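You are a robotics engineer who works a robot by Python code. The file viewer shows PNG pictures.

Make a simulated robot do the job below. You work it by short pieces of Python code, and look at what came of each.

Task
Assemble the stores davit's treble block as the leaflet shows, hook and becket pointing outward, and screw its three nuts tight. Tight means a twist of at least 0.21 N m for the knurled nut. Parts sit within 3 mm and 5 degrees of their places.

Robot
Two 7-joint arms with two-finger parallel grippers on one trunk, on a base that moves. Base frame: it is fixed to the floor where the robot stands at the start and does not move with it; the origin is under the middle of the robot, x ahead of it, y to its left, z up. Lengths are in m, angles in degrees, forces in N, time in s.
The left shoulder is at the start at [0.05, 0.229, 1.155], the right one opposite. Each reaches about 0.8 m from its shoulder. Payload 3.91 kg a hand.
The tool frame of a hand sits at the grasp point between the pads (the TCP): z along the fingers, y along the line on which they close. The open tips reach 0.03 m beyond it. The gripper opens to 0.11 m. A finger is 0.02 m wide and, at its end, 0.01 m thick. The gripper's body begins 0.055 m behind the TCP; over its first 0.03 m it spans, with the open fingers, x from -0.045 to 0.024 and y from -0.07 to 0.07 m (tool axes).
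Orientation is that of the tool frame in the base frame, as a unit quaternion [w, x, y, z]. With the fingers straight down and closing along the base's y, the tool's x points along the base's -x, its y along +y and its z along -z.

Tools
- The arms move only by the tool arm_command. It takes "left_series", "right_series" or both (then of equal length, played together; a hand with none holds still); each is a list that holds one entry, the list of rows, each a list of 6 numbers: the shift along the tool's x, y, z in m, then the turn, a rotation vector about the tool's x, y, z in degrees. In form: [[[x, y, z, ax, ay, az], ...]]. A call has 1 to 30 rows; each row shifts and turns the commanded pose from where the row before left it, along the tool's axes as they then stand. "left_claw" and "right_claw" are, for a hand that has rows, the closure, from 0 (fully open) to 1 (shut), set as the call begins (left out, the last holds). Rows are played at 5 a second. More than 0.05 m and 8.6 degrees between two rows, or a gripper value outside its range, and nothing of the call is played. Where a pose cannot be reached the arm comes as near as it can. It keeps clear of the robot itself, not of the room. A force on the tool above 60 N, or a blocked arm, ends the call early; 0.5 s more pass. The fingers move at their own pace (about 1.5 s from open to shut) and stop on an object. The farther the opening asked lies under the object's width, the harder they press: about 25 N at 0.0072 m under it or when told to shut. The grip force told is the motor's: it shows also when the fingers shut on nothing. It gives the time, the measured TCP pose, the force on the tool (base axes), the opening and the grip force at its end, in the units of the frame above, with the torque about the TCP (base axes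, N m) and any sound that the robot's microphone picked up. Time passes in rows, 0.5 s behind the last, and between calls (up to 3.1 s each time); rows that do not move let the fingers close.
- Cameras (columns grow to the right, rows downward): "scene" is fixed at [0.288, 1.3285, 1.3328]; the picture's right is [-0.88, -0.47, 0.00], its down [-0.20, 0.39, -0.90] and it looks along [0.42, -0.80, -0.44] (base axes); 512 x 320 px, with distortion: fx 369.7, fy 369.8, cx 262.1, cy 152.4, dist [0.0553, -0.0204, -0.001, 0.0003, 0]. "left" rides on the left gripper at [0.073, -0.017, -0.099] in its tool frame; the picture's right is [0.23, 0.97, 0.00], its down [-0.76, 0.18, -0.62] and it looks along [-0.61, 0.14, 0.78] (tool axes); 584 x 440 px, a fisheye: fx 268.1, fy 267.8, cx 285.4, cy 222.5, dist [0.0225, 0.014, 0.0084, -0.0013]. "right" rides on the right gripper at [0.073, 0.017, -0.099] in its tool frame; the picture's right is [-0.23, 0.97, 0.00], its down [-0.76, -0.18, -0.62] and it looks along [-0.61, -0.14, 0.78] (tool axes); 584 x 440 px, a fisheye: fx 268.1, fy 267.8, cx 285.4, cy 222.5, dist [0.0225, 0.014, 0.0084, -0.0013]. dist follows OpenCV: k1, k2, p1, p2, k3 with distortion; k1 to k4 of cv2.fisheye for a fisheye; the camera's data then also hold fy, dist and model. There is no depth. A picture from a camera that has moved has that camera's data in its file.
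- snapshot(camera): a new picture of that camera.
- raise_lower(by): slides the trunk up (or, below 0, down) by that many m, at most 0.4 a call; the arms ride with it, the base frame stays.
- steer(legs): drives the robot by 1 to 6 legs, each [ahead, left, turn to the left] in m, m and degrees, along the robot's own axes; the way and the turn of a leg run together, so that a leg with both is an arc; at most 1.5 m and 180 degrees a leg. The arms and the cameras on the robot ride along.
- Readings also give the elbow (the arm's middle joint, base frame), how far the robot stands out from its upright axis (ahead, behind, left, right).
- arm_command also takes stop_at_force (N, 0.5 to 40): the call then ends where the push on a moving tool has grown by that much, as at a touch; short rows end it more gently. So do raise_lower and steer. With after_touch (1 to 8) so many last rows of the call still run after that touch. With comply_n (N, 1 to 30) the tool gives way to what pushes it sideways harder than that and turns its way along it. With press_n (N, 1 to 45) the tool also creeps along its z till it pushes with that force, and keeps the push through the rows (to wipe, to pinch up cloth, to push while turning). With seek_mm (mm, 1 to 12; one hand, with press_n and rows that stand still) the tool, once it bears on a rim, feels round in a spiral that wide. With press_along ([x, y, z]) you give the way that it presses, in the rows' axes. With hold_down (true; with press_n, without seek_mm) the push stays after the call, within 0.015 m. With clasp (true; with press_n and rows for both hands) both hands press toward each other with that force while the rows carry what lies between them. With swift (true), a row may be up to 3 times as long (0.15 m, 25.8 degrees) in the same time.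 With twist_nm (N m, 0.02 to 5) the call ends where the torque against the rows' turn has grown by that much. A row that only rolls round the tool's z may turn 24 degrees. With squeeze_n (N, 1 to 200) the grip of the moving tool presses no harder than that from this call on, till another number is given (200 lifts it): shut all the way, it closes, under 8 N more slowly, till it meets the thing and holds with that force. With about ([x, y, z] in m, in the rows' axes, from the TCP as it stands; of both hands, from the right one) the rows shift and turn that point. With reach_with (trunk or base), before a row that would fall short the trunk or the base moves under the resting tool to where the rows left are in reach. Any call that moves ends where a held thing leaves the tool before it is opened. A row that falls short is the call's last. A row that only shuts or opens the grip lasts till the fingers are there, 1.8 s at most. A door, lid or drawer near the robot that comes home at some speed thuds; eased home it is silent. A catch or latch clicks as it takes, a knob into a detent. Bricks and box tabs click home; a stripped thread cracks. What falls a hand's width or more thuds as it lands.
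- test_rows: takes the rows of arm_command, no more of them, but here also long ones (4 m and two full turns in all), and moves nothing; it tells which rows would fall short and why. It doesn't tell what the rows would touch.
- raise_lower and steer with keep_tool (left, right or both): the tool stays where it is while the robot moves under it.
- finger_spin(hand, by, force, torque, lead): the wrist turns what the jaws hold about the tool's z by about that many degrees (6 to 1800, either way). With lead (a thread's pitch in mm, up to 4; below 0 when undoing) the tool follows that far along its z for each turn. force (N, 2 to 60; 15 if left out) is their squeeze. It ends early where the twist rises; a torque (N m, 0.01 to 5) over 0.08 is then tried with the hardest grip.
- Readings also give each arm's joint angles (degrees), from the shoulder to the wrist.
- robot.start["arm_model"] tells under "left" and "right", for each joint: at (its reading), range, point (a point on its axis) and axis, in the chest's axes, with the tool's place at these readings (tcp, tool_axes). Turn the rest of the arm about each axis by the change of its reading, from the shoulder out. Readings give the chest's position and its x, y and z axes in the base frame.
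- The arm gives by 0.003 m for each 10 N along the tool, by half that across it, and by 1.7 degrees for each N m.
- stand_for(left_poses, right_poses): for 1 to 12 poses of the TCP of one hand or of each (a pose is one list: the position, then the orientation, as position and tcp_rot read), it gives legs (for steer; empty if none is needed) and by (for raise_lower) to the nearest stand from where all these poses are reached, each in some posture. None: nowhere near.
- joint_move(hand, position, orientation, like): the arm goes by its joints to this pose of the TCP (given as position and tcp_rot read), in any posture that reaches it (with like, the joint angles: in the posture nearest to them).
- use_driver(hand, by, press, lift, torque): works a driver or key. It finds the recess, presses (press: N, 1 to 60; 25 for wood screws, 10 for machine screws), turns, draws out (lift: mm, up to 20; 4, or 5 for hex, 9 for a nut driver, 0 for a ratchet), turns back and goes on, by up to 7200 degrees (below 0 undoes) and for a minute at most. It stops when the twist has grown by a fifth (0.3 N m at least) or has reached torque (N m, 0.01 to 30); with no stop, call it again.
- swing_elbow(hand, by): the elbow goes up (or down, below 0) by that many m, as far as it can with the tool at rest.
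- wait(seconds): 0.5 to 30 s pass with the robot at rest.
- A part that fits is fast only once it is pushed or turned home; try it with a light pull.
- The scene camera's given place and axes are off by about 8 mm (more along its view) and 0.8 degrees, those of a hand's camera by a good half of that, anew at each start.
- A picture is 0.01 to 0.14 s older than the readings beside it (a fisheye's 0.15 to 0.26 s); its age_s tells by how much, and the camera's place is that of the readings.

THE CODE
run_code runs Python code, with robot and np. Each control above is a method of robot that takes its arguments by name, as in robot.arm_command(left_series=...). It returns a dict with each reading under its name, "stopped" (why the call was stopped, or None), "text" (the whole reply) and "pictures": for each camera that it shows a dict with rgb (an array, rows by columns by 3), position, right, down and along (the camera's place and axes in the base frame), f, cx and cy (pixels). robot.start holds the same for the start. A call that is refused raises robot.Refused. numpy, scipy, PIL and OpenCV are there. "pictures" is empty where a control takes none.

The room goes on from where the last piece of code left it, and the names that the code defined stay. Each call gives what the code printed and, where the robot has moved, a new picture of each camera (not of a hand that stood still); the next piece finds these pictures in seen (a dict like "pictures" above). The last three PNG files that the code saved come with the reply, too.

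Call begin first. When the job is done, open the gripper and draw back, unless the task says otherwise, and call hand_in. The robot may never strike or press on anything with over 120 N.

Request:
begin()

```text
The code runs in /workdir/runs/start0.
clock: 0.0
left_position: [0.383, 0.4219, 1.0975]
left_tcp_rot: [0.0, 0.0, 1.0, 0.001]
left_wrist_force: [1.3, 0.0, -0.4]
left_ft_torque: [0.0, -0.02, -0.01]
left_grip_width: 0.1099
left_grip_force: 0.0
left_joint angles: [-12.3, 113.4, 19.8, 104.0, 113.7, -90.3, 20.7]
left_elbow: [0.0968, 0.5118, 1.2769]
right_position: [0.4163, -0.0049, 1.111]
right_tcp_rot: [0.0, 0.0, 1.0, 0.0]
right_wrist_force: [-0.7, 0.4, 0.8]
right_ft_torque: [0.03, 0.03, -0.04]
right_grip_width: 0.1102
right_grip_force: 0.0
right_joint angles: [98.9, 13.4, -74.0, 91.5, -80.5, 107.7, -99.2]
right_elbow: [0.3523, -0.2817, 1.2055]
trunk travel left (down, up): [-0.375, 0.128]
robot x, y, heading: [0.0021, -0.0021, 0.0]
stands out: [0.461, 0.295, 0.58, 0.344]
chest position: [0.0005, -0.0, 1.155]
chest axes: [[1.0, 0.0, 0.0], [0.0, 1.0, 0.0], [0.0, 0.0, 1.0]]
at 0 s; pictures: scene, right, left
```

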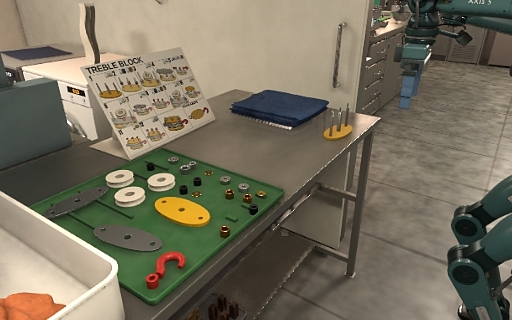

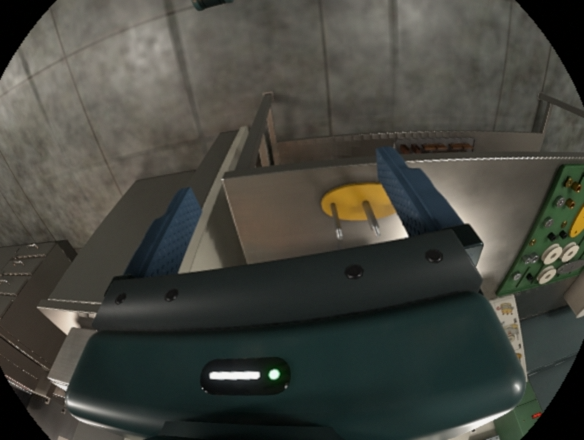

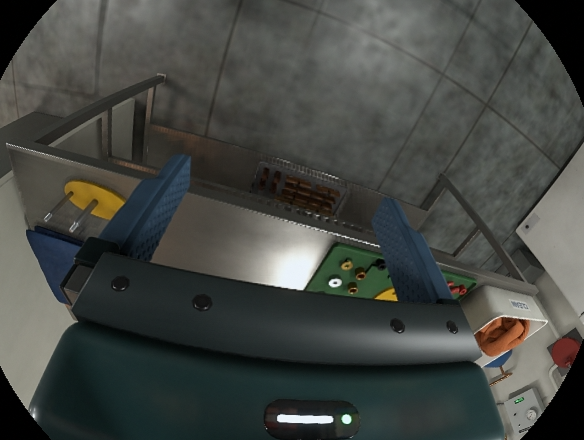

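```python
import cv2, json
from PIL import Image
print(robot.start.keys())
for k,v in robot.start.items():
    if k not in('pictures','text'): print(k, v)
for c,p in robot.start['pictures'].items():
    print(c, {k:(v if k!='rgb' else v.shape) for k,v in p.items()})
im=robot.start['pictures']['scene']['rgb']
Image.fromarray(im).resize((1536,960),Image.LANCZOS).save('s.png')
Image.fromarray(im[40:170,70:230]).resize((1280,1040),Image.LANCZOS).save('s2.png')
import os; print(os.getcwd(), os.listdir('.'))
```

```text
dict_keys(['stopped', 'text', 'clock', 'left_position', 'left_tcp_rot', 'left_wrist_force', 'left_ft_torque', 'left_grip_width', 'left_grip_force', 'left_joint angles', 'left_elbow', 'right_position', 'right_tcp_rot', 'right_wrist_force', 'right_ft_torque', 'right_grip_width', 'right_grip_force', 'right_joint angles', 'right_elbow', 'trunk travel left (down, up)', 'robot x, y, heading', 'stands out', 'chest position', 'chest axes', 'pictures', 'arm_model'])
stopped None
clock 0.0
left_position [0.383, 0.4219, 1.0975]
left_tcp_rot [0.0, 0.0, 1.0, 0.001]
left_wrist_force [1.3, 0.0, -0.4]
left_ft_torque [0.0, -0.02, -0.01]
left_grip_width 0.1099
left_grip_force 0.0
left_joint angles [-12.3, 113.4, 19.8, 104.0, 113.7, -90.3, 20.7]
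left_elbow [0.0968, 0.5118, 1.2769]
right_position [0.4163, -0.0049, 1.111]
right_tcp_rot [0.0, 0.0, 1.0, 0.0]
right_wrist_force [-0.7, 0.4, 0.8]
right_ft_torque [0.03, 0.03, -0.04]
right_grip_width 0.1102
right_grip_force 0.0
right_joint angles [98.9, 13.4, -74.0, 91.5, -80.5, 107.7, -99.2]
right_elbow [0.3523, -0.2817, 1.2055]
trunk travel left (down, up) [-0.375, 0.128]
robot x, y, heading [0.0021, -0.0021, 0.0]
stands out [0.461, 0.295, 0.58, 0.344]
chest position [0.0005, -0.0, 1.155]
chest axes [[1.0, 0.0, 0.0], [0.0, 1.0, 0.0], [0.0, 0.0, 1.0]]
arm_model {'left': {'at': [-12.3, 113.41, 19.77, 104.05, 113.67, -90.29, 20.72], 'range': [[-66.0, 170.0], [-23.0, 147.0], [-147.0, 147.0], [2.0, 144.0], [-164.0, 164.0], [-115.0, 115.0], [-172.0, 172.0]], 'point': [[0.05, 0.1646, 0.0], [0.05, 0.229, 0.0], [0.0579, 0.3143, 0.0361], [0.096, 0.5108, 0.1224], [0.1922, 0.494, 0.131], [0.383, 0.422, 0.1321], [0.3831, 0.422, 0.0771]], 'axis': [[0.0, -1.0, 0.0], [0.9771, 0.0, -0.213], [-0.0846, -0.9177, -0.3883], [0.1466, 0.3739, -0.9158], [-0.9356, 0.3531, -0.0056], [-0.3531, -0.9356, -0.0001], [-0.0005, 0.0, 1.0]], 'slides': [False, False, False, False, False, False, False], 'tcp': [0.3831, 0.422, -0.0579], 'tool_axes': [[-1.0, -0.0008, -0.0005], [-0.0008, 1.0, 0.0], [0.0005, 0.0, -1.0]]}, 'right': {'at': [98.87, 13.41, -73.98, 91.52, -80.47, 107.65, -99.19], 'range': [[-66.0, 170.0], [-23.0, 147.0], [-147.0, 147.0], [2.0, 144.0], [-164.0, 164.0], [-115.0, 115.0], [-172.0, 172.0]], 'point': [[0.05, -0.1646, 0.0], [0.05, -0.229, 0.0], [0.1394, -0.2506, 0.0139], [0.3515, -0.2822, 0.0526], [0.3854, -0.196, 0.0849], [0.4164, -0.0041, 0.1466], [0.4164, -0.0041, 0.0916]], 'axis': [[0.0, -1.0, 0.0], [0.1541, 0.0, -0.9881], [0.9611, -0.2319, 0.1499], [-0.2114, -0.2684, 0.9398], [0.1521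, 0.9408, 0.3029], [-0.9872, 0.1597, -0.0002], [0.0001, -0.0004, -1.0]], 'slides': [False, False, False, False, False, False, False], 'tcp': [0.4165, -0.0042, -0.0434], 'tool_axes': [[-1.0, 0.0, -0.0001], [0.0, 1.0, -0.0004], [0.0001, -0.0004, -1.0]]}}
scene {'position': array([0.288 , 1.3285, 1.3328]), 'right': array([-0.8846, -0.4663,  0.    ]), 'down': array([-0.2045,  0.388 , -0.8987]), 'along': array([ 0.419 , -0.795 , -0.4386]), 'f': 369.7, 'cx': 262.1, 'cy': 152.4, 'fy': 369.8, 'dist': array([ 0.0553, -0.0204, -0.001 ,  0.0003,  0.    ]), 'model': 'radial', 'age_s': 0.037, 'rgb': (320, 512, 3)}
right {'position': array([0.343 , 0.0119, 1.2108]), 'right': array([2.261e-01, 9.741e-01, 5.000e-04]), 'down': array([ 0.7615, -0.1771,  0.6235]), 'along': array([ 0.6074, -0.1405, -0.7818]), 'f': 268.1, 'cx': 285.4, 'cy': 222.5, 'fy': 267.8, 'dist': array([ 0.0225,  0.014 ,  0.0084, -0.0013]), 'model': 'fisheye', 'age_s': 0.238, 'rgb': (440, 584, 3)}
left {'position': array([0.3097, 0.4041, 1.1949]), 'right': array([-2.275e-01,  9.738e-01,  5.000e-04]), 'down': array([0.7606, 0.1775, 0.6245]), 'along': array([ 0.6081,  0.1424, -0.7811]), 'f': 268.1, 'cx': 285.4, 'cy': 222.5, 'fy': 267.8, 'dist': array([ 0.0225,  0.014 ,  0.0084, -0.0013]), 'model': 'fisheye', 'age_s': 0.202, 'rgb': (440, 584, 3)}
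/workdir/runs/start0 ['now.json', '.link', '.new', '.mark', 's.png', '.shown', 's2.png', 'printed.txt', 'pics']
at 0 s; pictures: s.png, s2.png
```

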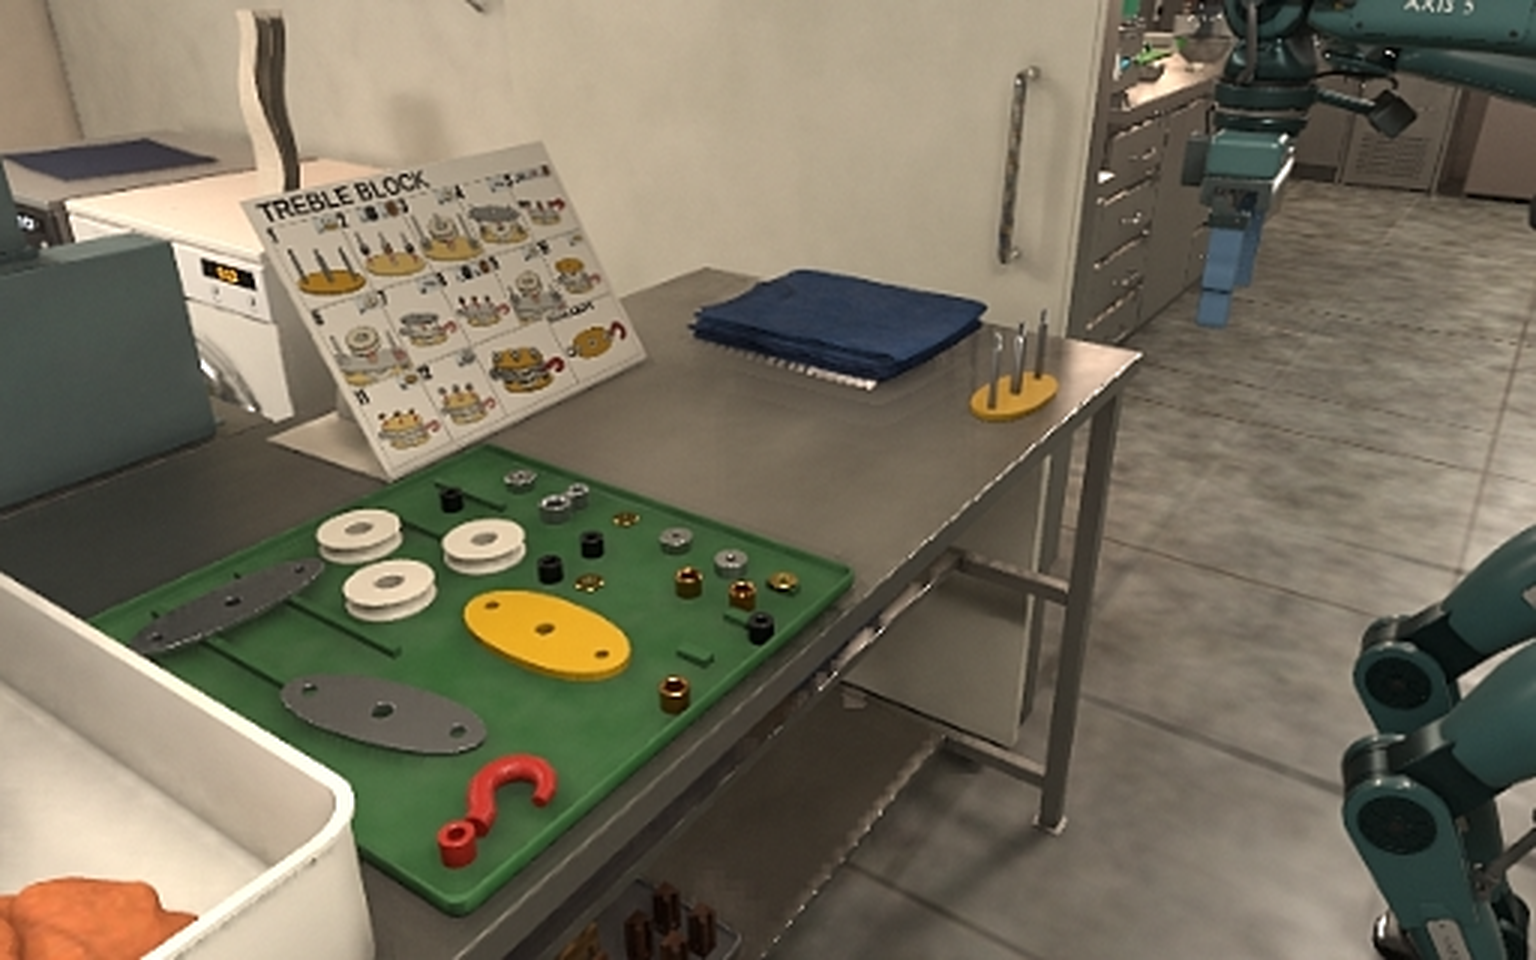

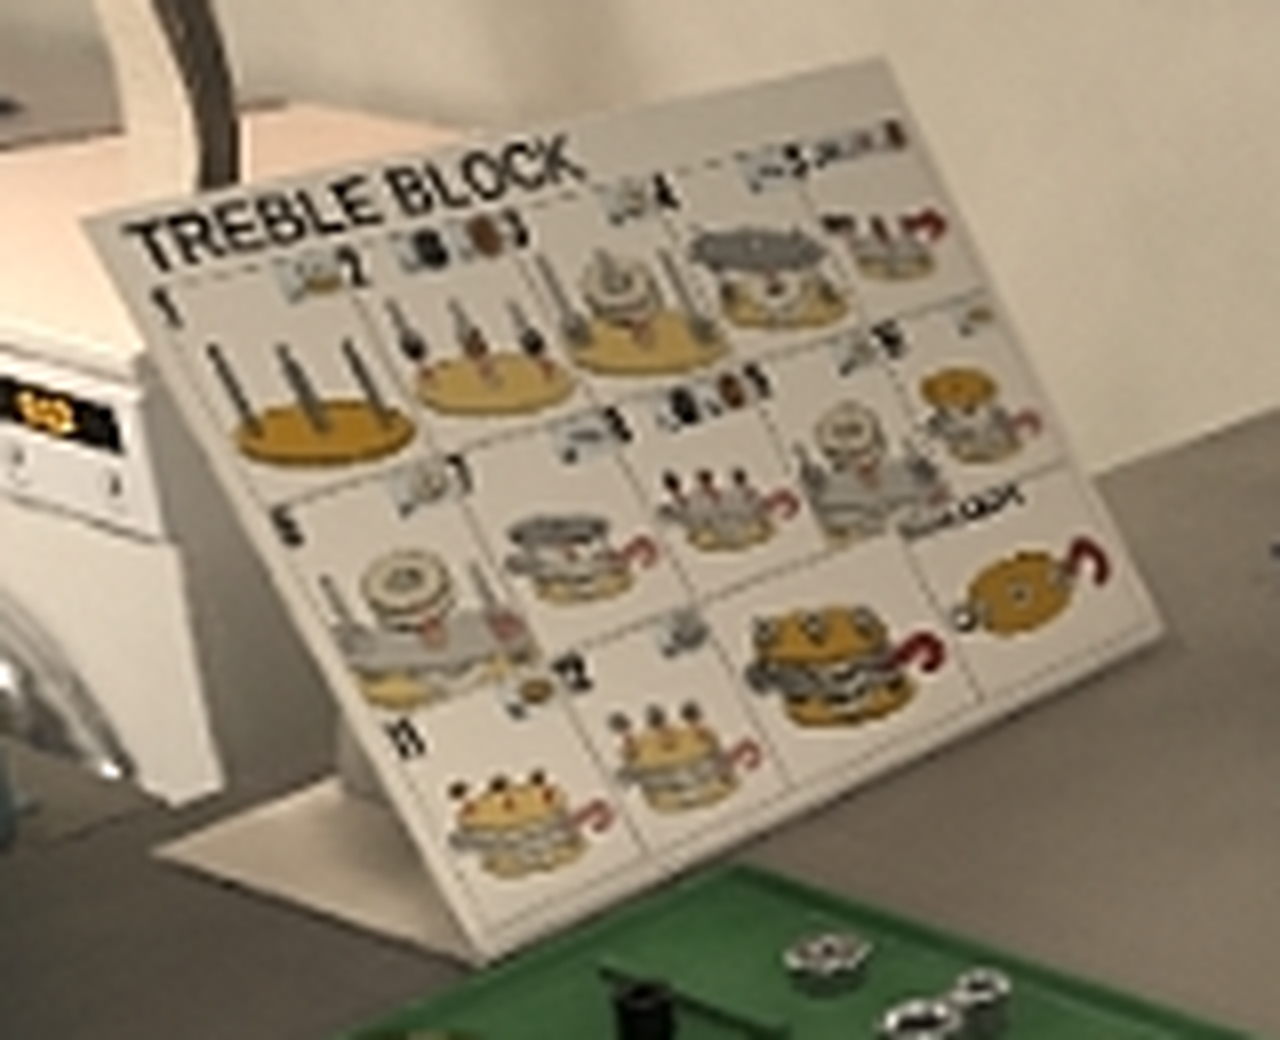

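```python
from scipy.spatial.transform import Rotation as Rot
from scipy.optimize import least_squares
np.set_printoptions(precision=4,suppress=True,linewidth=150)
def Kof(c): return np.array([[c['f'],0,c['cx']],[0,c['fy'],c['cy']],[0,0,1.]])
def Rof(c):
    R=np.array([c['right'],c['down'],c['along']],float).T
    u,s,vt=np.linalg.svd(R); return u@vt
def ray(c,u,v):
    pt=np.array([[[u,v]]],float)
    if c['model']=='fisheye':
        x=(u-c['cx'])/c['f']; y=(v-c['cy'])/c['fy']; rd=np.hypot(x,y); k=c['dist']; th=rd
        for _ in range(20):
            f=th*(1+k[0]*th**2+k[1]*th**4+k[2]*th**6+k[3]*th**8)-rd
            df=1+3*k[0]*th**2+5*k[1]*th**4+7*k[2]*th**6+9*k[3]*th**8
            th-=f/df
        d=np.array([np.sin(th)*x/max(rd,1e-9),np.sin(th)*y/max(rd,1e-9),np.cos(th)])
    else:
        n=cv2.undistortPoints(pt,Kof(c),np.array(c['dist']))[0,0]; d=np.array([n[0],n[1],1.]); d/=np.linalg.norm(d)
    return Rof(c)@d
def proj(c,P):
    P=np.atleast_2d(np.array(P,float)); q=(P-c['position'])@Rof(c)
    if c['model']=='fisheye':
        r=np.hypot(q[:,0],q[:,1]); th=np.arctan2(r,q[:,2]); k=c['dist']
        rd=th*(1+k[0]*th**2+k[1]*th**4+k[2]*th**6+k[3]*th**8); s=rd/np.maximum(r,1e-12)
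        return np.stack([c['cx']+c['f']*q[:,0]*s,c['cy']+c['fy']*q[:,1]*s],1)
    return cv2.projectPoints(q.reshape(-1,1,3),np.zeros(3),np.zeros(3),Kof(c),np.array(c['dist']))[0].reshape(-1,2)
def onz(c,u,v,z):
    d=ray(c,u,v); return c['position']+d*(z-c['position'][2])/d[2]
def tri(obs):
    A=np.zeros((3,3));b=np.zeros(3)
    for c,u,v in obs:
        d=ray(c,u,v);M=np.eye(3)-np.outer(d,d);A+=M;b+=M@c['position']
    p=np.linalg.solve(A,b)
    return p,[np.round(proj(c,p)[0]-[u,v],1) for c,u,v in obs]
P0=robot.start['pictures']
S=P0['scene']
print('corner',tri([(S,380.5,118.3),(P0['right'],224,178),(P0['left'],7,144)]))
print('plate',tri([(S,338,132),(P0['right'],367,202),(P0['left'],97,203)]))
print('tray corner',tri([(S,284,191),(P0['right'],560,164),(P0['left'],336,243)]))
```

```text
corner (array([ 0.5329, -0.1424,  0.8031]), [array([-2.4, -1.7]), array([-0.3, -2.6]), array([ 0.4, -3.4])])
plate (array([0.6329, 0.0975, 0.8147]), [array([-2.1, -2.3]), array([-0. , -2.1]), array([ 0.7, -3.7])])
tray corner (array([0.6234, 0.5754, 0.8207]), [array([-1. , -0.4]), array([1.1, 0.2]), array([-0.9, -2.1])])
at 0 s; pictures: none, as the robot has not moved
```

```python
for n,(u,v) in dict(corner=(1140,355),edge1=(870,580),edge2=(560,870),edge3=(480,950),trayA=(853,572),trayB=(487,447),trayC=(460,910),trayD=(85,620),leafL=(388,478),leafR=(648,360),plate=(1014,397),hook=(457,850),yel=(546,630),g1=(382,712),g2=(232,602),sh1=(360,535),cloth=(870,385),backcorner=(705,268)).items():
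    print(n,onz(S,u/3-.33,v/3-.33,0.805))
```

```text
corner [ 0.523  -0.1233  0.805 ]
edge1 [0.6129 0.5551 0.805 ]
edge2 [0.6471 0.9463 0.805 ]
edge3 [0.6504 1.0132 0.805 ]
trayA [0.6318 0.55   0.805 ]
trayB [1.0984 0.5016 0.805 ]
trayC [0.6801 0.9972 0.805 ]
trayD [1.1618 0.9107 0.805 ]
leafL [1.1376 0.6073 0.805 ]
leafR [1.0933 0.1959 0.805 ]
plate [0.627  0.0926 0.805 ]
hook [0.7144 0.9629 0.805 ]
yel [0.8176 0.7489 0.805 ]
g1 [0.8573 0.8866 0.805 ]
g2 [1.0792 0.8381 0.805 ]
sh1 [1.0718 0.7063 0.805 ]
cloth [0.798  0.1385 0.805 ]
backcorner [ 1.2504 -0.2033  0.805 ]
at 0 s; pictures: none, as the robot has not moved
```

```python
import time
ST=dict(robot.start)
def upd(r):
    for k,v in r.items():
        if k!='pictures': ST[k]=v
    return r
def q2R(q): return Rot.from_quat([q[1],q[2],q[3],q[0]]).as_matrix()
def R2q(R):
    q=Rot.from_matrix(R).as_quat(); return [float(q[3]),float(q[0]),float(q[1]),float(q[2])]
def pose(h): return np.array(ST[h+'_position'],float),q2R(ST[h+'_tcp_rot'])
def Rz(a): return Rot.from_euler('z',a,degrees=True).as_matrix()
def Ry(a): return Rot.from_euler('y',a,degrees=True).as_matrix()
def Rx(a): return Rot.from_euler('x',a,degrees=True).as_matrix()
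DOWN=np.array([[-1,0,0],[0,1,0],[0,0,-1.]])
def Rd(yaw=0,pitch=0): # pitch>0: fingers lean forward (away from camera side)
    return Rz(yaw)@Ry(-pitch)@DOWN
def mkrows(p0,R0,p1,R1,step=0.04,astep=7.5,nmin=1):
    rv=Rot.from_matrix(R0.T@R1).as_rotvec()
    n=int(max(nmin,np.ceil(np.linalg.norm(p1-p0)/step),np.ceil(np.degrees(np.linalg.norm(rv))/astep)))
    rows=[];R=R0.copy();dR=Rot.from_rotvec(rv/n).as_matrix()
    for i in range(n):
        rows.append([float(x) for x in list(R.T@(p1-p0)/n)+list(np.degrees(rv/n))]);R=R@dR
    return rows
def yawof(R): return np.degrees(np.arctan2(-R[0,1],R[1,1]))
def show(h,r=None):
    p,R=pose(h)
    print(h,'p',p,'yaw %.2f'%yawof(R),'z',R[:,2],'F',ST[h+'_wrist_force'],'T',ST[h+'_ft_torque'],'w',ST[h+'_grip_width'],'gf',ST[h+'_grip_force'],'t',ST['clock'],'STOP:'+str(ST['stopped']) if ST['stopped'] else '')
def cmd(h,rows,claw=None,**kw):
    a={h+'_series':[rows]}
    if claw is not None: a[h+'_claw']=float(claw)
    r=upd(robot.arm_command(**a,**kw)); return r
def move(h,p=None,R=None,claw=None,step=0.04,astep=7.5,quiet=False,nmin=1,**kw):
    p0,R0=pose(h)
    p=p0 if p is None else np.array(p,float); R=R0 if R is None else R
    rows=mkrows(p0,R0,p,R,step,astep,nmin)
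    for i in range(0,len(rows),30):
        r=cmd(h,rows[i:i+30],claw,**kw)
        if r['stopped']: break
    if not quiet: show(h)
    return r
def test(h,p,R):
    p0,R0=pose(h); rows=mkrows(p0,R0,np.array(p,float),R,0.1,20)
    return robot.test_rows(**{h+'_series':[rows]})['text']
print(Rd(0,50))
r=robot.stand_for(left_poses=[[1.0,0.5,0.98]+R2q(Rd(-6,45))]); print(r['text'])
r=robot.stand_for(left_poses=[[1.08,0.84,0.82]+R2q(Rd(-6,0))]); print(r['text'])
r=robot.stand_for(left_poses=[[0.72,0.96,0.82]+R2q(Rd(-6,0)),[0.63,0.1,0.9]+R2q(Rd(-6,0))]); print(r['text'])
```

```text
[[-0.6428  0.      0.766 ]
 [ 0.      1.      0.    ]
 [-0.766   0.     -0.6428]]
legs: [[0.375, 0.225, 0.0]]
by: 0.0
legs: [[0.45, 0.6, 0.0], [0.0, 0.0, -15.0]]
by: -0.1
legs: [[0.375, 0.375, 0.0], [0.0, 0.0, -30.0]]
by: 0.0
at 0 s; pictures: scene
```

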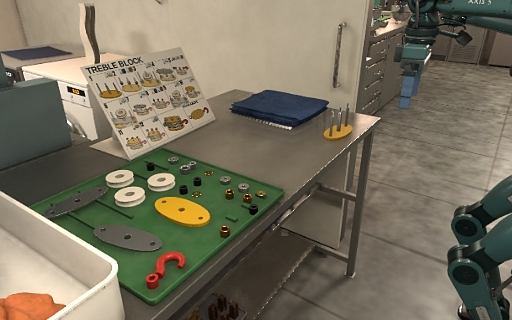

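```python
print('wheel',onz(P0['right'],212,8,0.0),onz(P0['right'],212,8,0.1))
print('wheel scene',onz(S,463,315,0.0),onz(S,463,315,0.1))
print('leg foot',onz(S,350,275,0.0),onz(P0['right'],268,93,0),onz(P0['left'],163,76,0),onz(P0['left'],443,175,0))
for (u,v) in [(452,223),(448,265)]:
    d=ray(S,u,v)
    for y in (0.1,0,-0.1): print(S['position']+d*(y-S['position'][1])/d[1])
Image.fromarray(P0['left']['rgb']).resize((1460,1100),Image.LANCZOS).save('a.png')
Image.fromarray(P0['right']['rgb']).resize((1460,1100),Image.LANCZOS).save('b.png')
```

```text
wheel [ 0.1266 -0.244   0.    ] [ 0.1445 -0.2229  0.1   ]
wheel scene [ 0.0623 -0.0846  0.    ] [0.0792 0.0214 0.1   ]
leg foot [ 0.5478 -0.0823  0.    ] [ 0.555  -0.1153  0.    ] [ 0.5491 -0.0995  0.    ] [0.7103 1.3996 0.    ]
[0.2015 0.1    0.5531]
[0.1945 0.     0.4896]
[ 0.1875 -0.1     0.4261]
[0.1798 0.1    0.376 ]
[0.171  0.     0.2981]
[ 0.1622 -0.1     0.2202]
at 0 s; pictures: a.png, b.png
```

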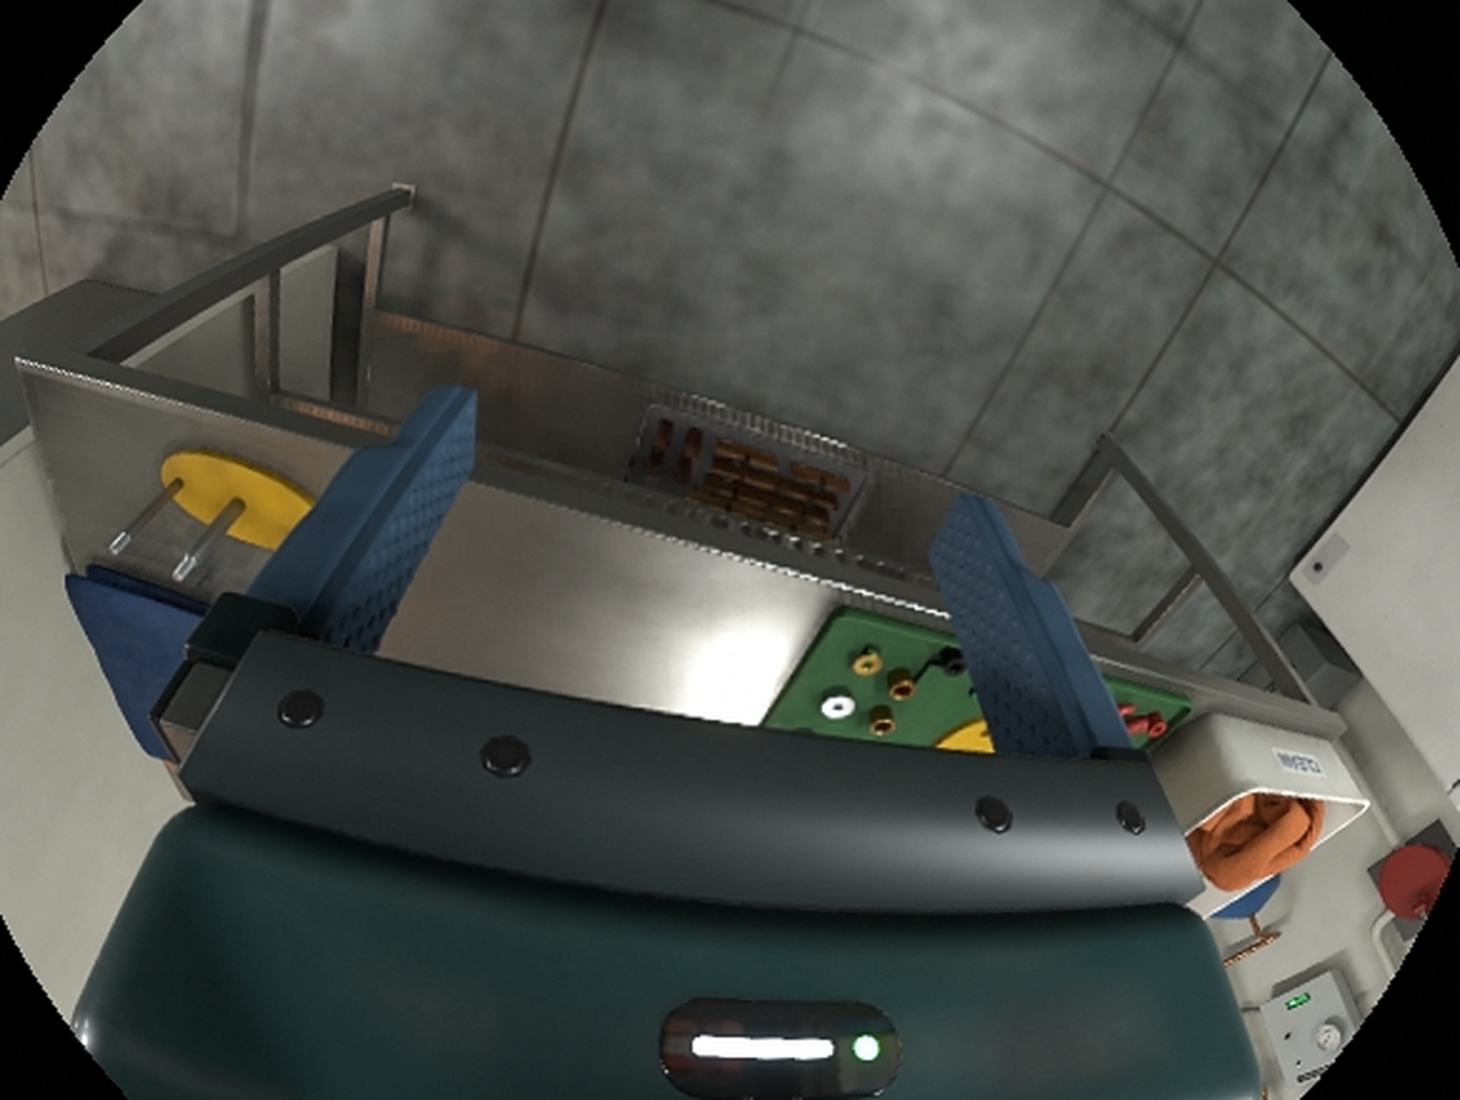

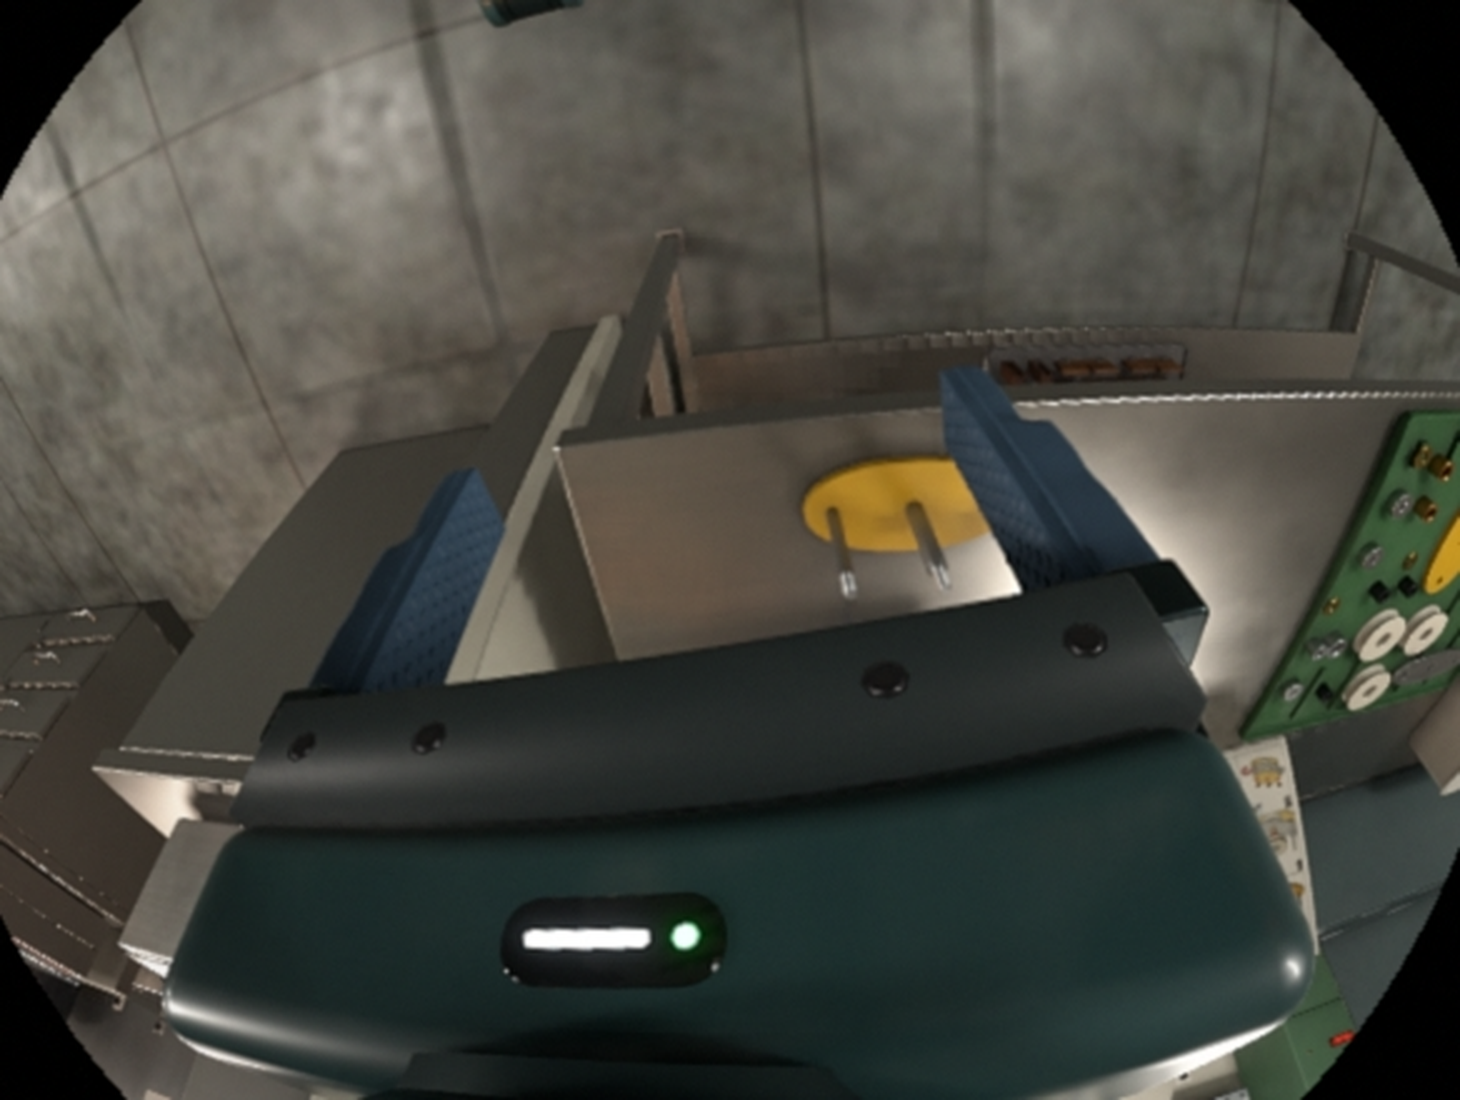

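```python
r=upd(robot.steer(legs=[[0.0,0.42,0],[0.28,0,0],[0,0,-6]])); print(r['text'])
```

```text
clock: 6.5
left_position: [0.7095, 0.7946, 1.0971]
left_tcp_rot: [0.0, 0.054, 0.999, 0.0]
left_wrist_force: [0.1, 0.0, 0.0]
left_ft_torque: [-0.01, 0.0, -0.03]
left_grip_width: 0.1099
left_grip_force: 0.0
left_joint angles: [-12.3, 113.4, 19.8, 104.0, 113.7, -90.3, 20.7]
left_elbow: [0.4341, 0.9149, 1.2767]
right_position: [0.696, 0.3654, 1.1121]
right_tcp_rot: [0.0, 0.055, 0.998, 0.0]
right_wrist_force: [-0.4, 0.1, 0.6]
right_ft_torque: [0.02, 0.0, 0.01]
right_grip_width: 0.1102
right_grip_force: 0.0
right_joint angles: [98.9, 13.4, -74.0, 91.5, -80.5, 107.6, -99.2]
right_elbow: [0.5987, 0.0957, 1.2062]
trunk travel left (down, up): [-0.375, 0.128]
robot x, y, heading: [0.2817, 0.4172, -6.4]
stands out: [0.461, 0.295, 0.58, 0.344]
chest position: [0.2823, 0.4159, 1.1552]
chest axes: [[0.994, -0.1091, -0.0001], [0.1091, 0.994, 0.0002], [0.0, -0.0002, 1.0]]
at 7 s; pictures: scene, right, left
```

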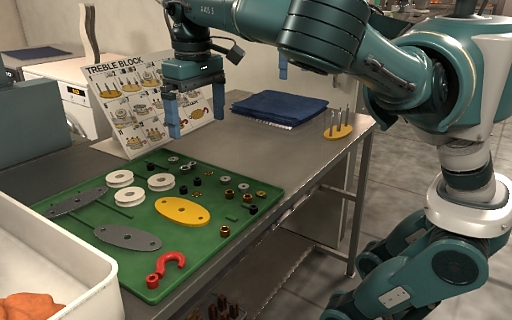

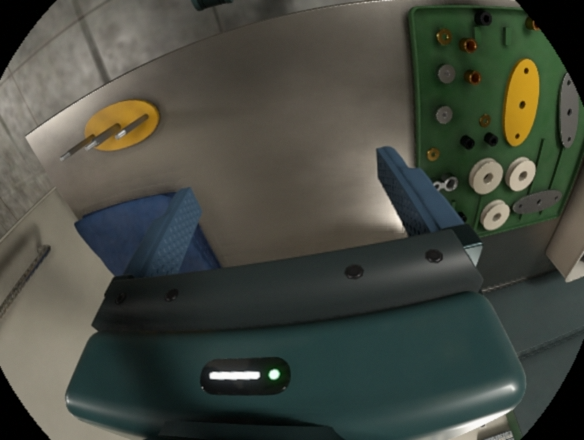

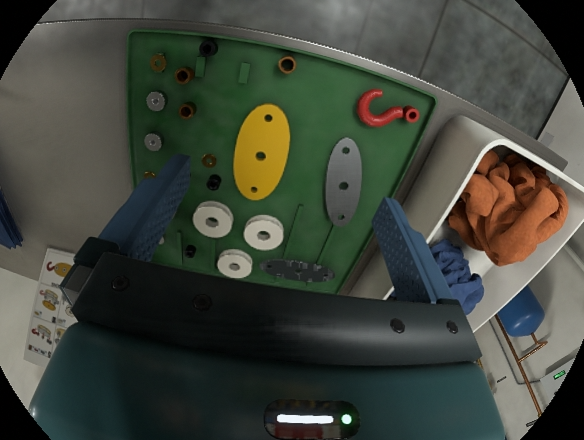

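```python
P1=dict(seen)
n=np.array([0.994,-0.109,0]);t=np.array([0.109,0.994,0])
for b,(u,v) in [(np.array([1.1376,0.6073,0.805]),(80,67)),(np.array([1.0933,0.1959,0.805]),(180.7,47))]:
    d=ray(S,u,v); s=((b-S['position'])@t)/(d@t); p=S['position']+s*d; print(p,(p-b)@n,(p-b)[2])
for p,yaw,pit in [([0.98,0.5,1.03],-15,65),([0.98,0.42,1.03],-15,65),([1.02,0.5,1.03],-15,65),([1.02,0.35,1.03],-25,65)]:
    print(p,test('left',p,Rd(yaw,pit)))
print(test('right',[0.55,0.1,1.11],Rd(-6)))
```

```text
[1.2944 0.5901 1.0694] 0.15776251840748254 0.2644276600645029
[1.2478 0.179  1.0688] 0.15544641160025396 0.2637631615289445
[0.98, 0.5, 1.03] left hand would fall short: row 5 (row 5: joint 1, 2 at its end (1 is at the shoulder); short by 0.026 m and 4.0 degrees; another posture of the arm reaches the last pose; with reach_with the robot looks for a place from which the rows are in reach)
[0.98, 0.42, 1.03] left hand would fall short: row 5 (row 5: joint 1, 2 at its end (1 is at the shoulder); short by 0.09 m and 13.0 degrees; another posture of the arm reaches the last pose; with reach_with the robot looks for a place from which the rows are in reach)
[1.02, 0.5, 1.03] left hand would fall short: row 5 (row 5: joint 1, 2 at its end (1 is at the shoulder); short by 0.053 m and 8.0 degrees; another posture of the arm reaches the last pose; with reach_with the robot looks for a place from which the rows are in reach)
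[1.02, 0.35, 1.03] left hand would fall short: row 5, 6 (row 5: joint 1, 2 at its end (1 is at the shoulder); short by 0.072 m and 9.0 degrees; another posture of the arm reaches the last pose; with reach_with the robot looks for a place from which the rows are in reach)
every row is in reach
at 7 s; pictures: scene
```

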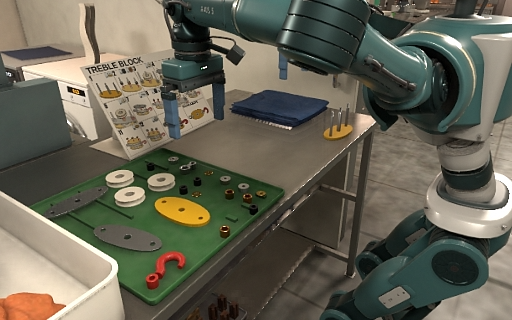

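```python
AM=robot.start['arm_model']
def fk(h,q,full=False):
    m=AM[h];R=np.eye(3);t=np.zeros(3);pts=[];axs=[]
    for i in range(7):
        a=np.array(m['axis'][i]);a=a/np.linalg.norm(a);p=np.array(m['point'][i])
        pts.append(R@p+t);axs.append(R@a)
        Ri=Rot.from_rotvec(a*np.radians(q[i]-m['at'][i])).as_matrix()
        t=t+R@(p-Ri@p);R=R@Ri
    P=R@np.array(m['tcp'])+t; RR=R@np.array(m['tool_axes']).T
    return (P,RR,np.array(pts),np.array(axs)) if full else (P,RR)
def chest(): return np.array(ST['chest position']),np.array(ST['chest axes']).T
def mkchest(x,y,hd,z=1.155): return np.array([x,y,z]),Rz(hd)
print(chest()[1])
for h in('left','right'):
    P,R=fk(h,ST[h+'_joint angles']);c,C=chest();print(c+C@P,c+C.T@P,pose(h)[0])
```

```text
[[ 0.994   0.1091  0.    ]
 [-0.1091  0.994  -0.0002]
 [-0.0001  0.0002  1.    ]]
[0.7093 0.7936 1.0976] [0.6172 0.8772 1.0974] [0.7095 0.7946 1.0971]
[0.6961 0.3664 1.1119] [0.6969 0.4573 1.1119] [0.696  0.3654 1.1121]
at 7 s; pictures: none, as the robot has not moved
```

```python
def _rod(a,th):
    K=np.array([[0,-a[2],a[1]],[a[2],0,-a[0]],[-a[1],a[0],0]]);return np.eye(3)+np.sin(th)*K+(1-np.cos(th))*K@K
_AM={h:dict(ax=[np.array(a)/np.linalg.norm(a) for a in AM[h]['axis']],pt=np.array(AM[h]['point']),at=np.array(AM[h]['at']),rng=np.array(AM[h]['range']),tcp=np.array(AM[h]['tcp']),T=np.array(AM[h]['tool_axes']).T) for h in('left','right')}
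def fk(h,q,full=False):
    m=_AM[h];R=np.eye(3);t=np.zeros(3);pts=[];axs=[]
    for i in range(7):
        a=m['ax'][i];p=m['pt'][i]
        pts.append(R@p+t);axs.append(R@a)
        Ri=_rod(a,np.radians(q[i]-m['at'][i]));t=t+R@(p-Ri@p);R=R@Ri
    P=R@m['tcp']+t;RR=R@m['T']
    return (P,RR,np.array(pts),np.array(axs)) if full else (P,RR)
def ik1(h,p,R,q0,it=60,center=0.0):
    q=np.array(q0,float);rng=_AM[h]['rng']
    for _ in range(it):
        P,RR,pts,axs=fk(h,q,True)
        e=np.r_[p-P,0.3*Rot.from_matrix(R@RR.T).as_rotvec()]
        J=np.vstack([np.cross(axs,P-pts).T,0.3*axs.T])
        if np.linalg.norm(e)<2e-4 and center==0: break
        Jp=J.T@np.linalg.inv(J@J.T+2e-4*np.eye(6))
        dq=np.degrees(Jp@e)
        if center:
            g=np.exp(-(q-rng[:,0])/15)-np.exp(-(rng[:,1]-q)/15)
            dq+=center*(np.eye(7)-np.linalg.pinv(J)@J)@g
        dq*=min(1,20/max(1e-9,np.abs(dq).max()))
        q=np.clip(q+dq,rng[:,0],rng[:,1])
    P,RR,pts,axs=fk(h,q,True)
    err=np.linalg.norm(np.r_[p-P,0.3*Rot.from_matrix(R@RR.T).as_rotvec()])
    return q,err,pts[3]
def margin(h,q): rng=_AM[h]['rng'];return np.minimum(q-rng[:,0],rng[:,1]-q).min()
def iks(h,p,R,ch=None,n=25,pr=True):
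    c,C=ch or chest();pl=C.T@(np.array(p)-c);Rl=C.T@R;rng=_AM[h]['rng'];out=[]
    rs=np.random.RandomState(0)
    for i in range(n):
        q,e,el=ik1(h,pl,Rl,rs.uniform(rng[:,0],rng[:,1]))
        if e<2e-3:
            q,e,el=ik1(h,pl,Rl,q,it=30,center=20)
            if e<2e-3 and not any(np.abs(q-o[0]).max()<20 for o in out): out.append((q,margin(h,q),c+C@el))
    out.sort(key=lambda o:-o[1])
    if pr:
        for q,m,el in out: print('  ',np.round(q),'margin %.0f'%m,'elbow',np.round(el,2))
    return out
t0=time.time()
for h,p,y,pi in [('left',[1.0,0.5,1.05],-15,40),('left',[0.85,0.7,0.85],-6,0),('left',[0.63,0.3,0.9],-6,0),('right',[0.63,0.1,0.9],-6,0),('right',[0.8,0.6,0.85],-6,0)]:
    print(h,p);iks(h,p,Rd(y,pi))
print(time.time()-t0)
```

```text
left [1.0, 0.5, 1.05]
   [ 89.  26. -79.  64.  64. -64.  32.] margin 49 elbow [0.66 0.72 1.15]
   [ 73.  19. -47.  65.  41. -77.  22.] margin 38 elbow [0.65 0.69 1.08]
   [ 65.   6. -20.  65.  19. -85.   8.] margin 29 elbow [0.65 0.63 1.04]
   [  92.   26.  -85.   64. -112.   61. -146.] margin 26 elbow [0.65 0.73 1.17]
left [0.85, 0.7, 0.85]
   [ 69.  49. -77.  74.  78. -83.  25.] margin 32 elbow [0.58 0.84 1.08]
   [ 56.  45. -55.  74.  65. -92.  22.] margin 23 elbow [0.58 0.82 1.04]
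   [  72.   49.  -83.   74.  -99.   81. -155.] margin 17 elbow [0.59 0.84 1.09]
   [ 98. -17. 126.  74.  72.  60. 130.] margin 6 elbow [0.65 0.53 1.18]
   [ 59. -19.  60.  74. 124.  98. 135.] margin 4 elbow [0.61 0.53 1.01]
   [ 59. -19.  60.  74. -56. -98. -45.] margin 4 elbow [0.61 0.53 1.01]
   [  39.   16.   -0.   74.   14. -114.   -4.] margin 1 elbow [0.57 0.7  0.94]
left [0.63, 0.3, 0.9]
   [ 86.   2. -98.  96.  86. -82.  94.] margin 25 elbow [0.66 0.6  1.13]
   [ 87.   2. -99.  96. -93.  81. -86.] margin 25 elbow [0.66 0.59 1.14]
right [0.63, 0.1, 0.9]
   [  65.   66.  -74.  120. -102.   89. -127.] margin 24 elbow [ 0.41 -0.1   1.1 ]
   [  91.   66. -104.  120.  -96.   78. -126.] margin 24 elbow [ 0.42 -0.11  1.15]
   [ 68.  66. -78. 120.  79. -88.  53.] margin 24 elbow [ 0.41 -0.11  1.11]
   [ 86.  66. -99. 120.  83. -80.  54.] margin 24 elbow [ 0.42 -0.11  1.14]
   [-52. 130.  28. 120.  98. -53.  54.] margin 14 elbow [ 0.45 -0.07  1.27]
right [0.8, 0.6, 0.85]
8.17966103553772
at 7 s; pictures: none, as the robot has not moved
```

```python
move('right',[0.62,0.17,1.11],Rd(-6))
r=upd(robot.joint_move(hand='left',position=[0.98,0.52,1.1],orientation=R2q(Rd(-20,42)),like=[89,26,-79,64,64,-64,32]));print(r['text'])
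```

```text
right p [0.6201 0.17   1.1086] yaw -6.31 z [ 0.0001  0.002  -1.    ] F [-0.3, -0.1, 0.3] T [0.02, -0.03, 0.01] w 0.1102 gf 0.1 t 8.2 
clock: 12.1
left_position: [0.9807, 0.5184, 1.1007]
left_tcp_rot: [0.352, 0.164, 0.92, -0.06]
left_wrist_force: [-1.0, 0.5, 0.0]
left_ft_torque: [0.02, 0.03, -0.01]
left_grip_width: 0.1099
left_grip_force: 0.1
left_joint angles: [88.9, 32.1, -72.2, 72.6, 65.5, -68.2, 26.5]
left_elbow: [0.6426, 0.7567, 1.1592]
right_position: [0.6202, 0.1705, 1.1086]
right_tcp_rot: [0.0, 0.055, 0.998, 0.0]
right_wrist_force: [0.5, 0.2, 0.4]
right_ft_torque: [0.01, 0.03, -0.02]
right_grip_width: 0.1102
right_grip_force: 0.1
right_joint angles: [105.7, 54.0, -80.0, 119.3, -70.3, 104.8, -111.3]
right_elbow: [0.469, -0.0776, 1.2141]
trunk travel left (down, up): [-0.375, 0.128]
robot x, y, heading: [0.2817, 0.4172, -6.4]
stands out: [0.723, 0.295, 0.448, 0.531]
chest position: [0.2835, 0.4151, 1.1604]
chest axes: [[0.994, -0.1094, 0.0001], [0.1094, 0.994, 0.0], [-0.0001, 0.0, 1.0]]
at 12 s; pictures: scene, right, left
```

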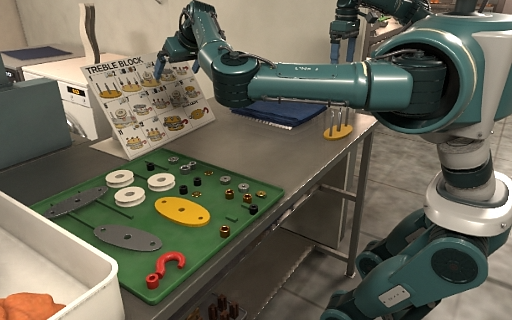

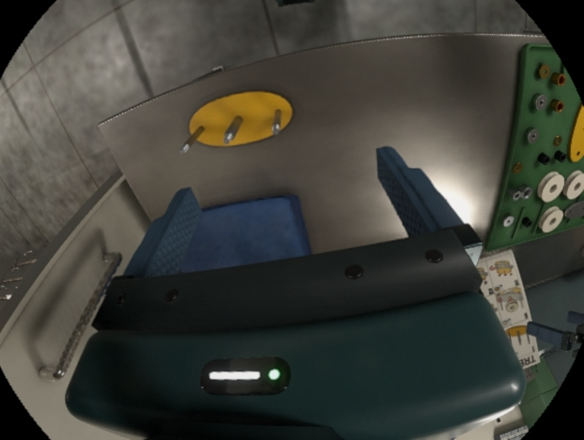

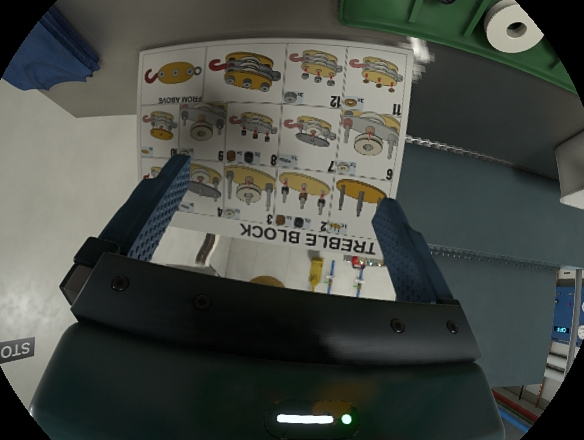

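```python
print('shelf',tri([(S,315,245),(P0['right'],277,142),(P0['left'],150,125)]))
c=seen['left'];LV=[c]
TL=tri([(S,80,67),(c,386,259)]);print(TL)
BL=tri([(S,129,159.3),(c,413,50)]);print(BL)
BR=tri([(S,215.7,119.7),(c,140,50)]);print(BR)
def rect(c,o,ex,ey,W,H,res,interp=cv2.INTER_CUBIC):
    xs=(np.arange(int(W/res))+.5)*res;ys=(np.arange(int(H/res))+.5)*res
    X,Y=np.meshgrid(xs,ys);P=np.array(o)+X[...,None]*ex+Y[...,None]*ey
    uv=proj(c,P.reshape(-1,3)).reshape(X.shape+(2,)).astype(np.float32)
    return cv2.remap(c['rgb'],uv[...,0],uv[...,1],interp)
Lex=(BR[0]-BL[0]);Lex[2]=0;Lex/=np.linalg.norm(Lex);Ley=BL[0]-TL[0];Ley-=Lex*(Ley@Lex);Ley/=np.linalg.norm(Ley);Lo=TL[0]
Image.fromarray(rect(c,Lo-0.01*Lex-0.01*Ley,Lex,Ley,0.44,0.33,0.0003)).save('a.png')
```

```text
shelf (array([ 0.759 , -0.1227,  0.0787]), [array([-2.1, -1.3]), array([-0.1, -1.6]), array([-0.1, -1.2])])
(array([1.2536, 0.6197, 1.0845]), [array([-0.2, -1.6]), array([ 0.9, -2.9])])
(array([1.1196, 0.6261, 0.8194]), [array([-1.1, -0.8]), array([-0.6, -2.7])])
(array([1.1117, 0.1769, 0.7948]), [array([-1. ,  0.1]), array([-2. , -0.9])])
at 12 s; pictures: a.png
```

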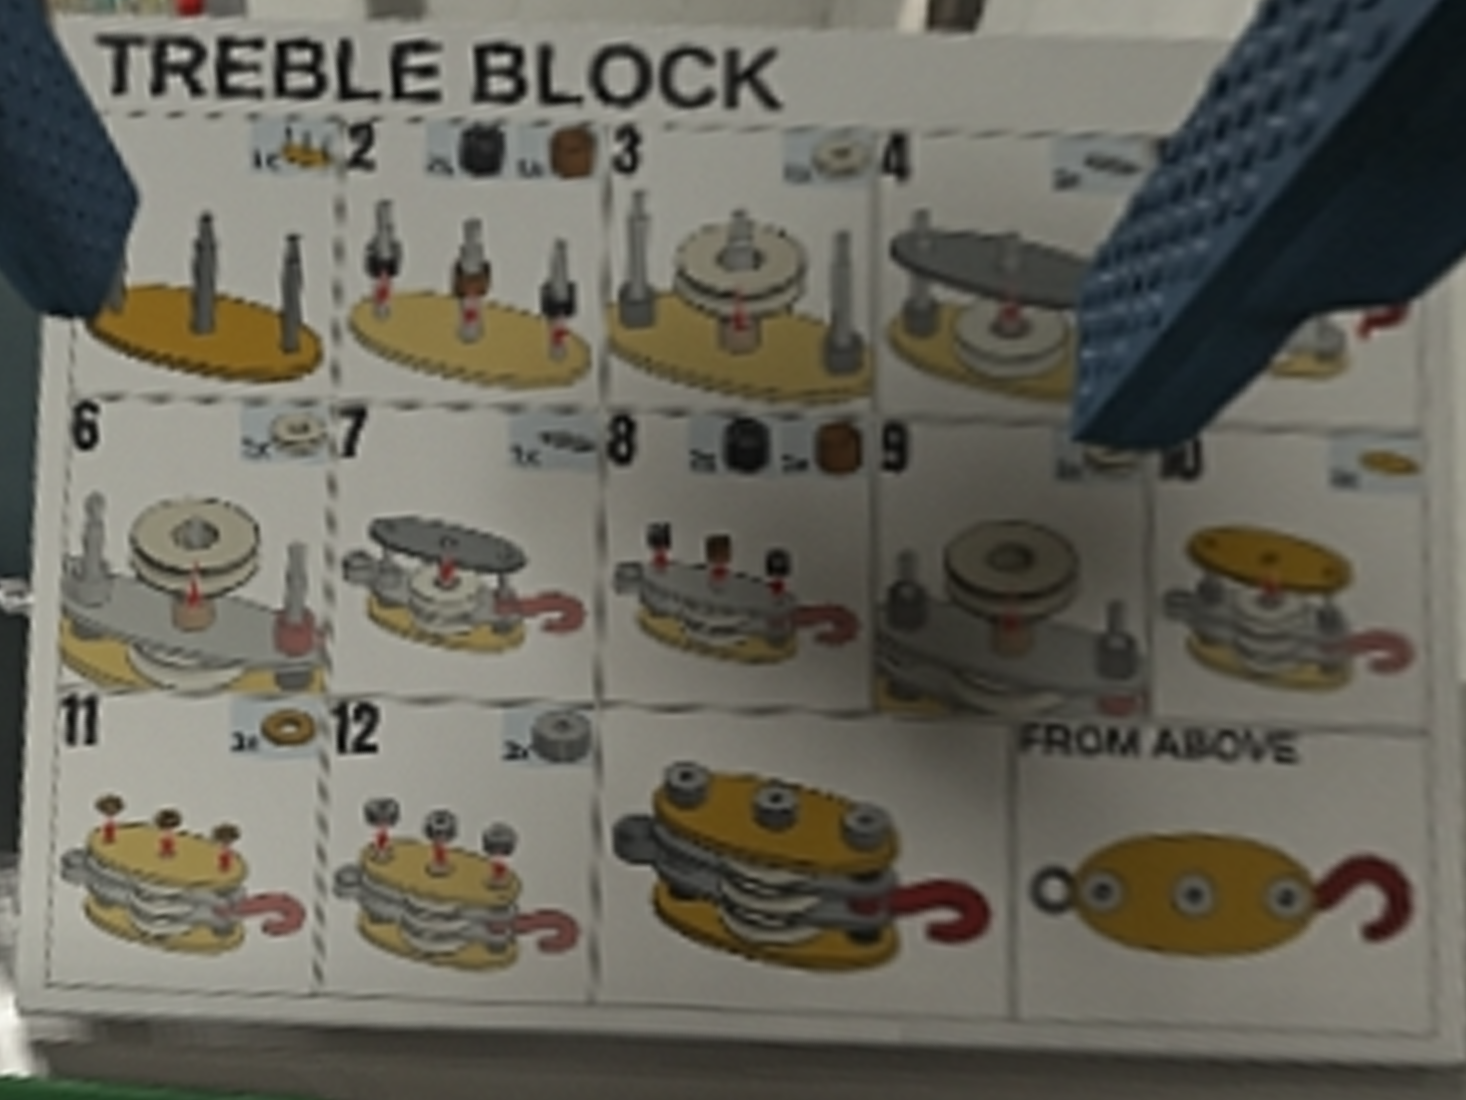

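```python
r=upd(robot.steer(legs=[[0.09,0,0]]));print(r['text'][-330:])
for p,y,pi in [([1.09,0.33,1.06],-25,52)]:
    print(test('left',p,Rd(y,pi)))
```

```text
0, -80.0, 119.3, -70.4, 104.8, -111.3]
right_elbow: [0.56, -0.0854, 1.2145]
trunk travel left (down, up): [-0.38, 0.123]
robot x, y, heading: [0.3699, 0.4073, -6.2]
stands out: [0.724, 0.295, 0.448, 0.531]
chest position: [0.3721, 0.4066, 1.1588]
chest axes: [[0.9942, -0.1076, -0.0004], [0.1076, 0.9942, 0.0], [0.0004, 0.0, 1.0]]
every row is in reach
at 14 s; pictures: scene, right, left
```

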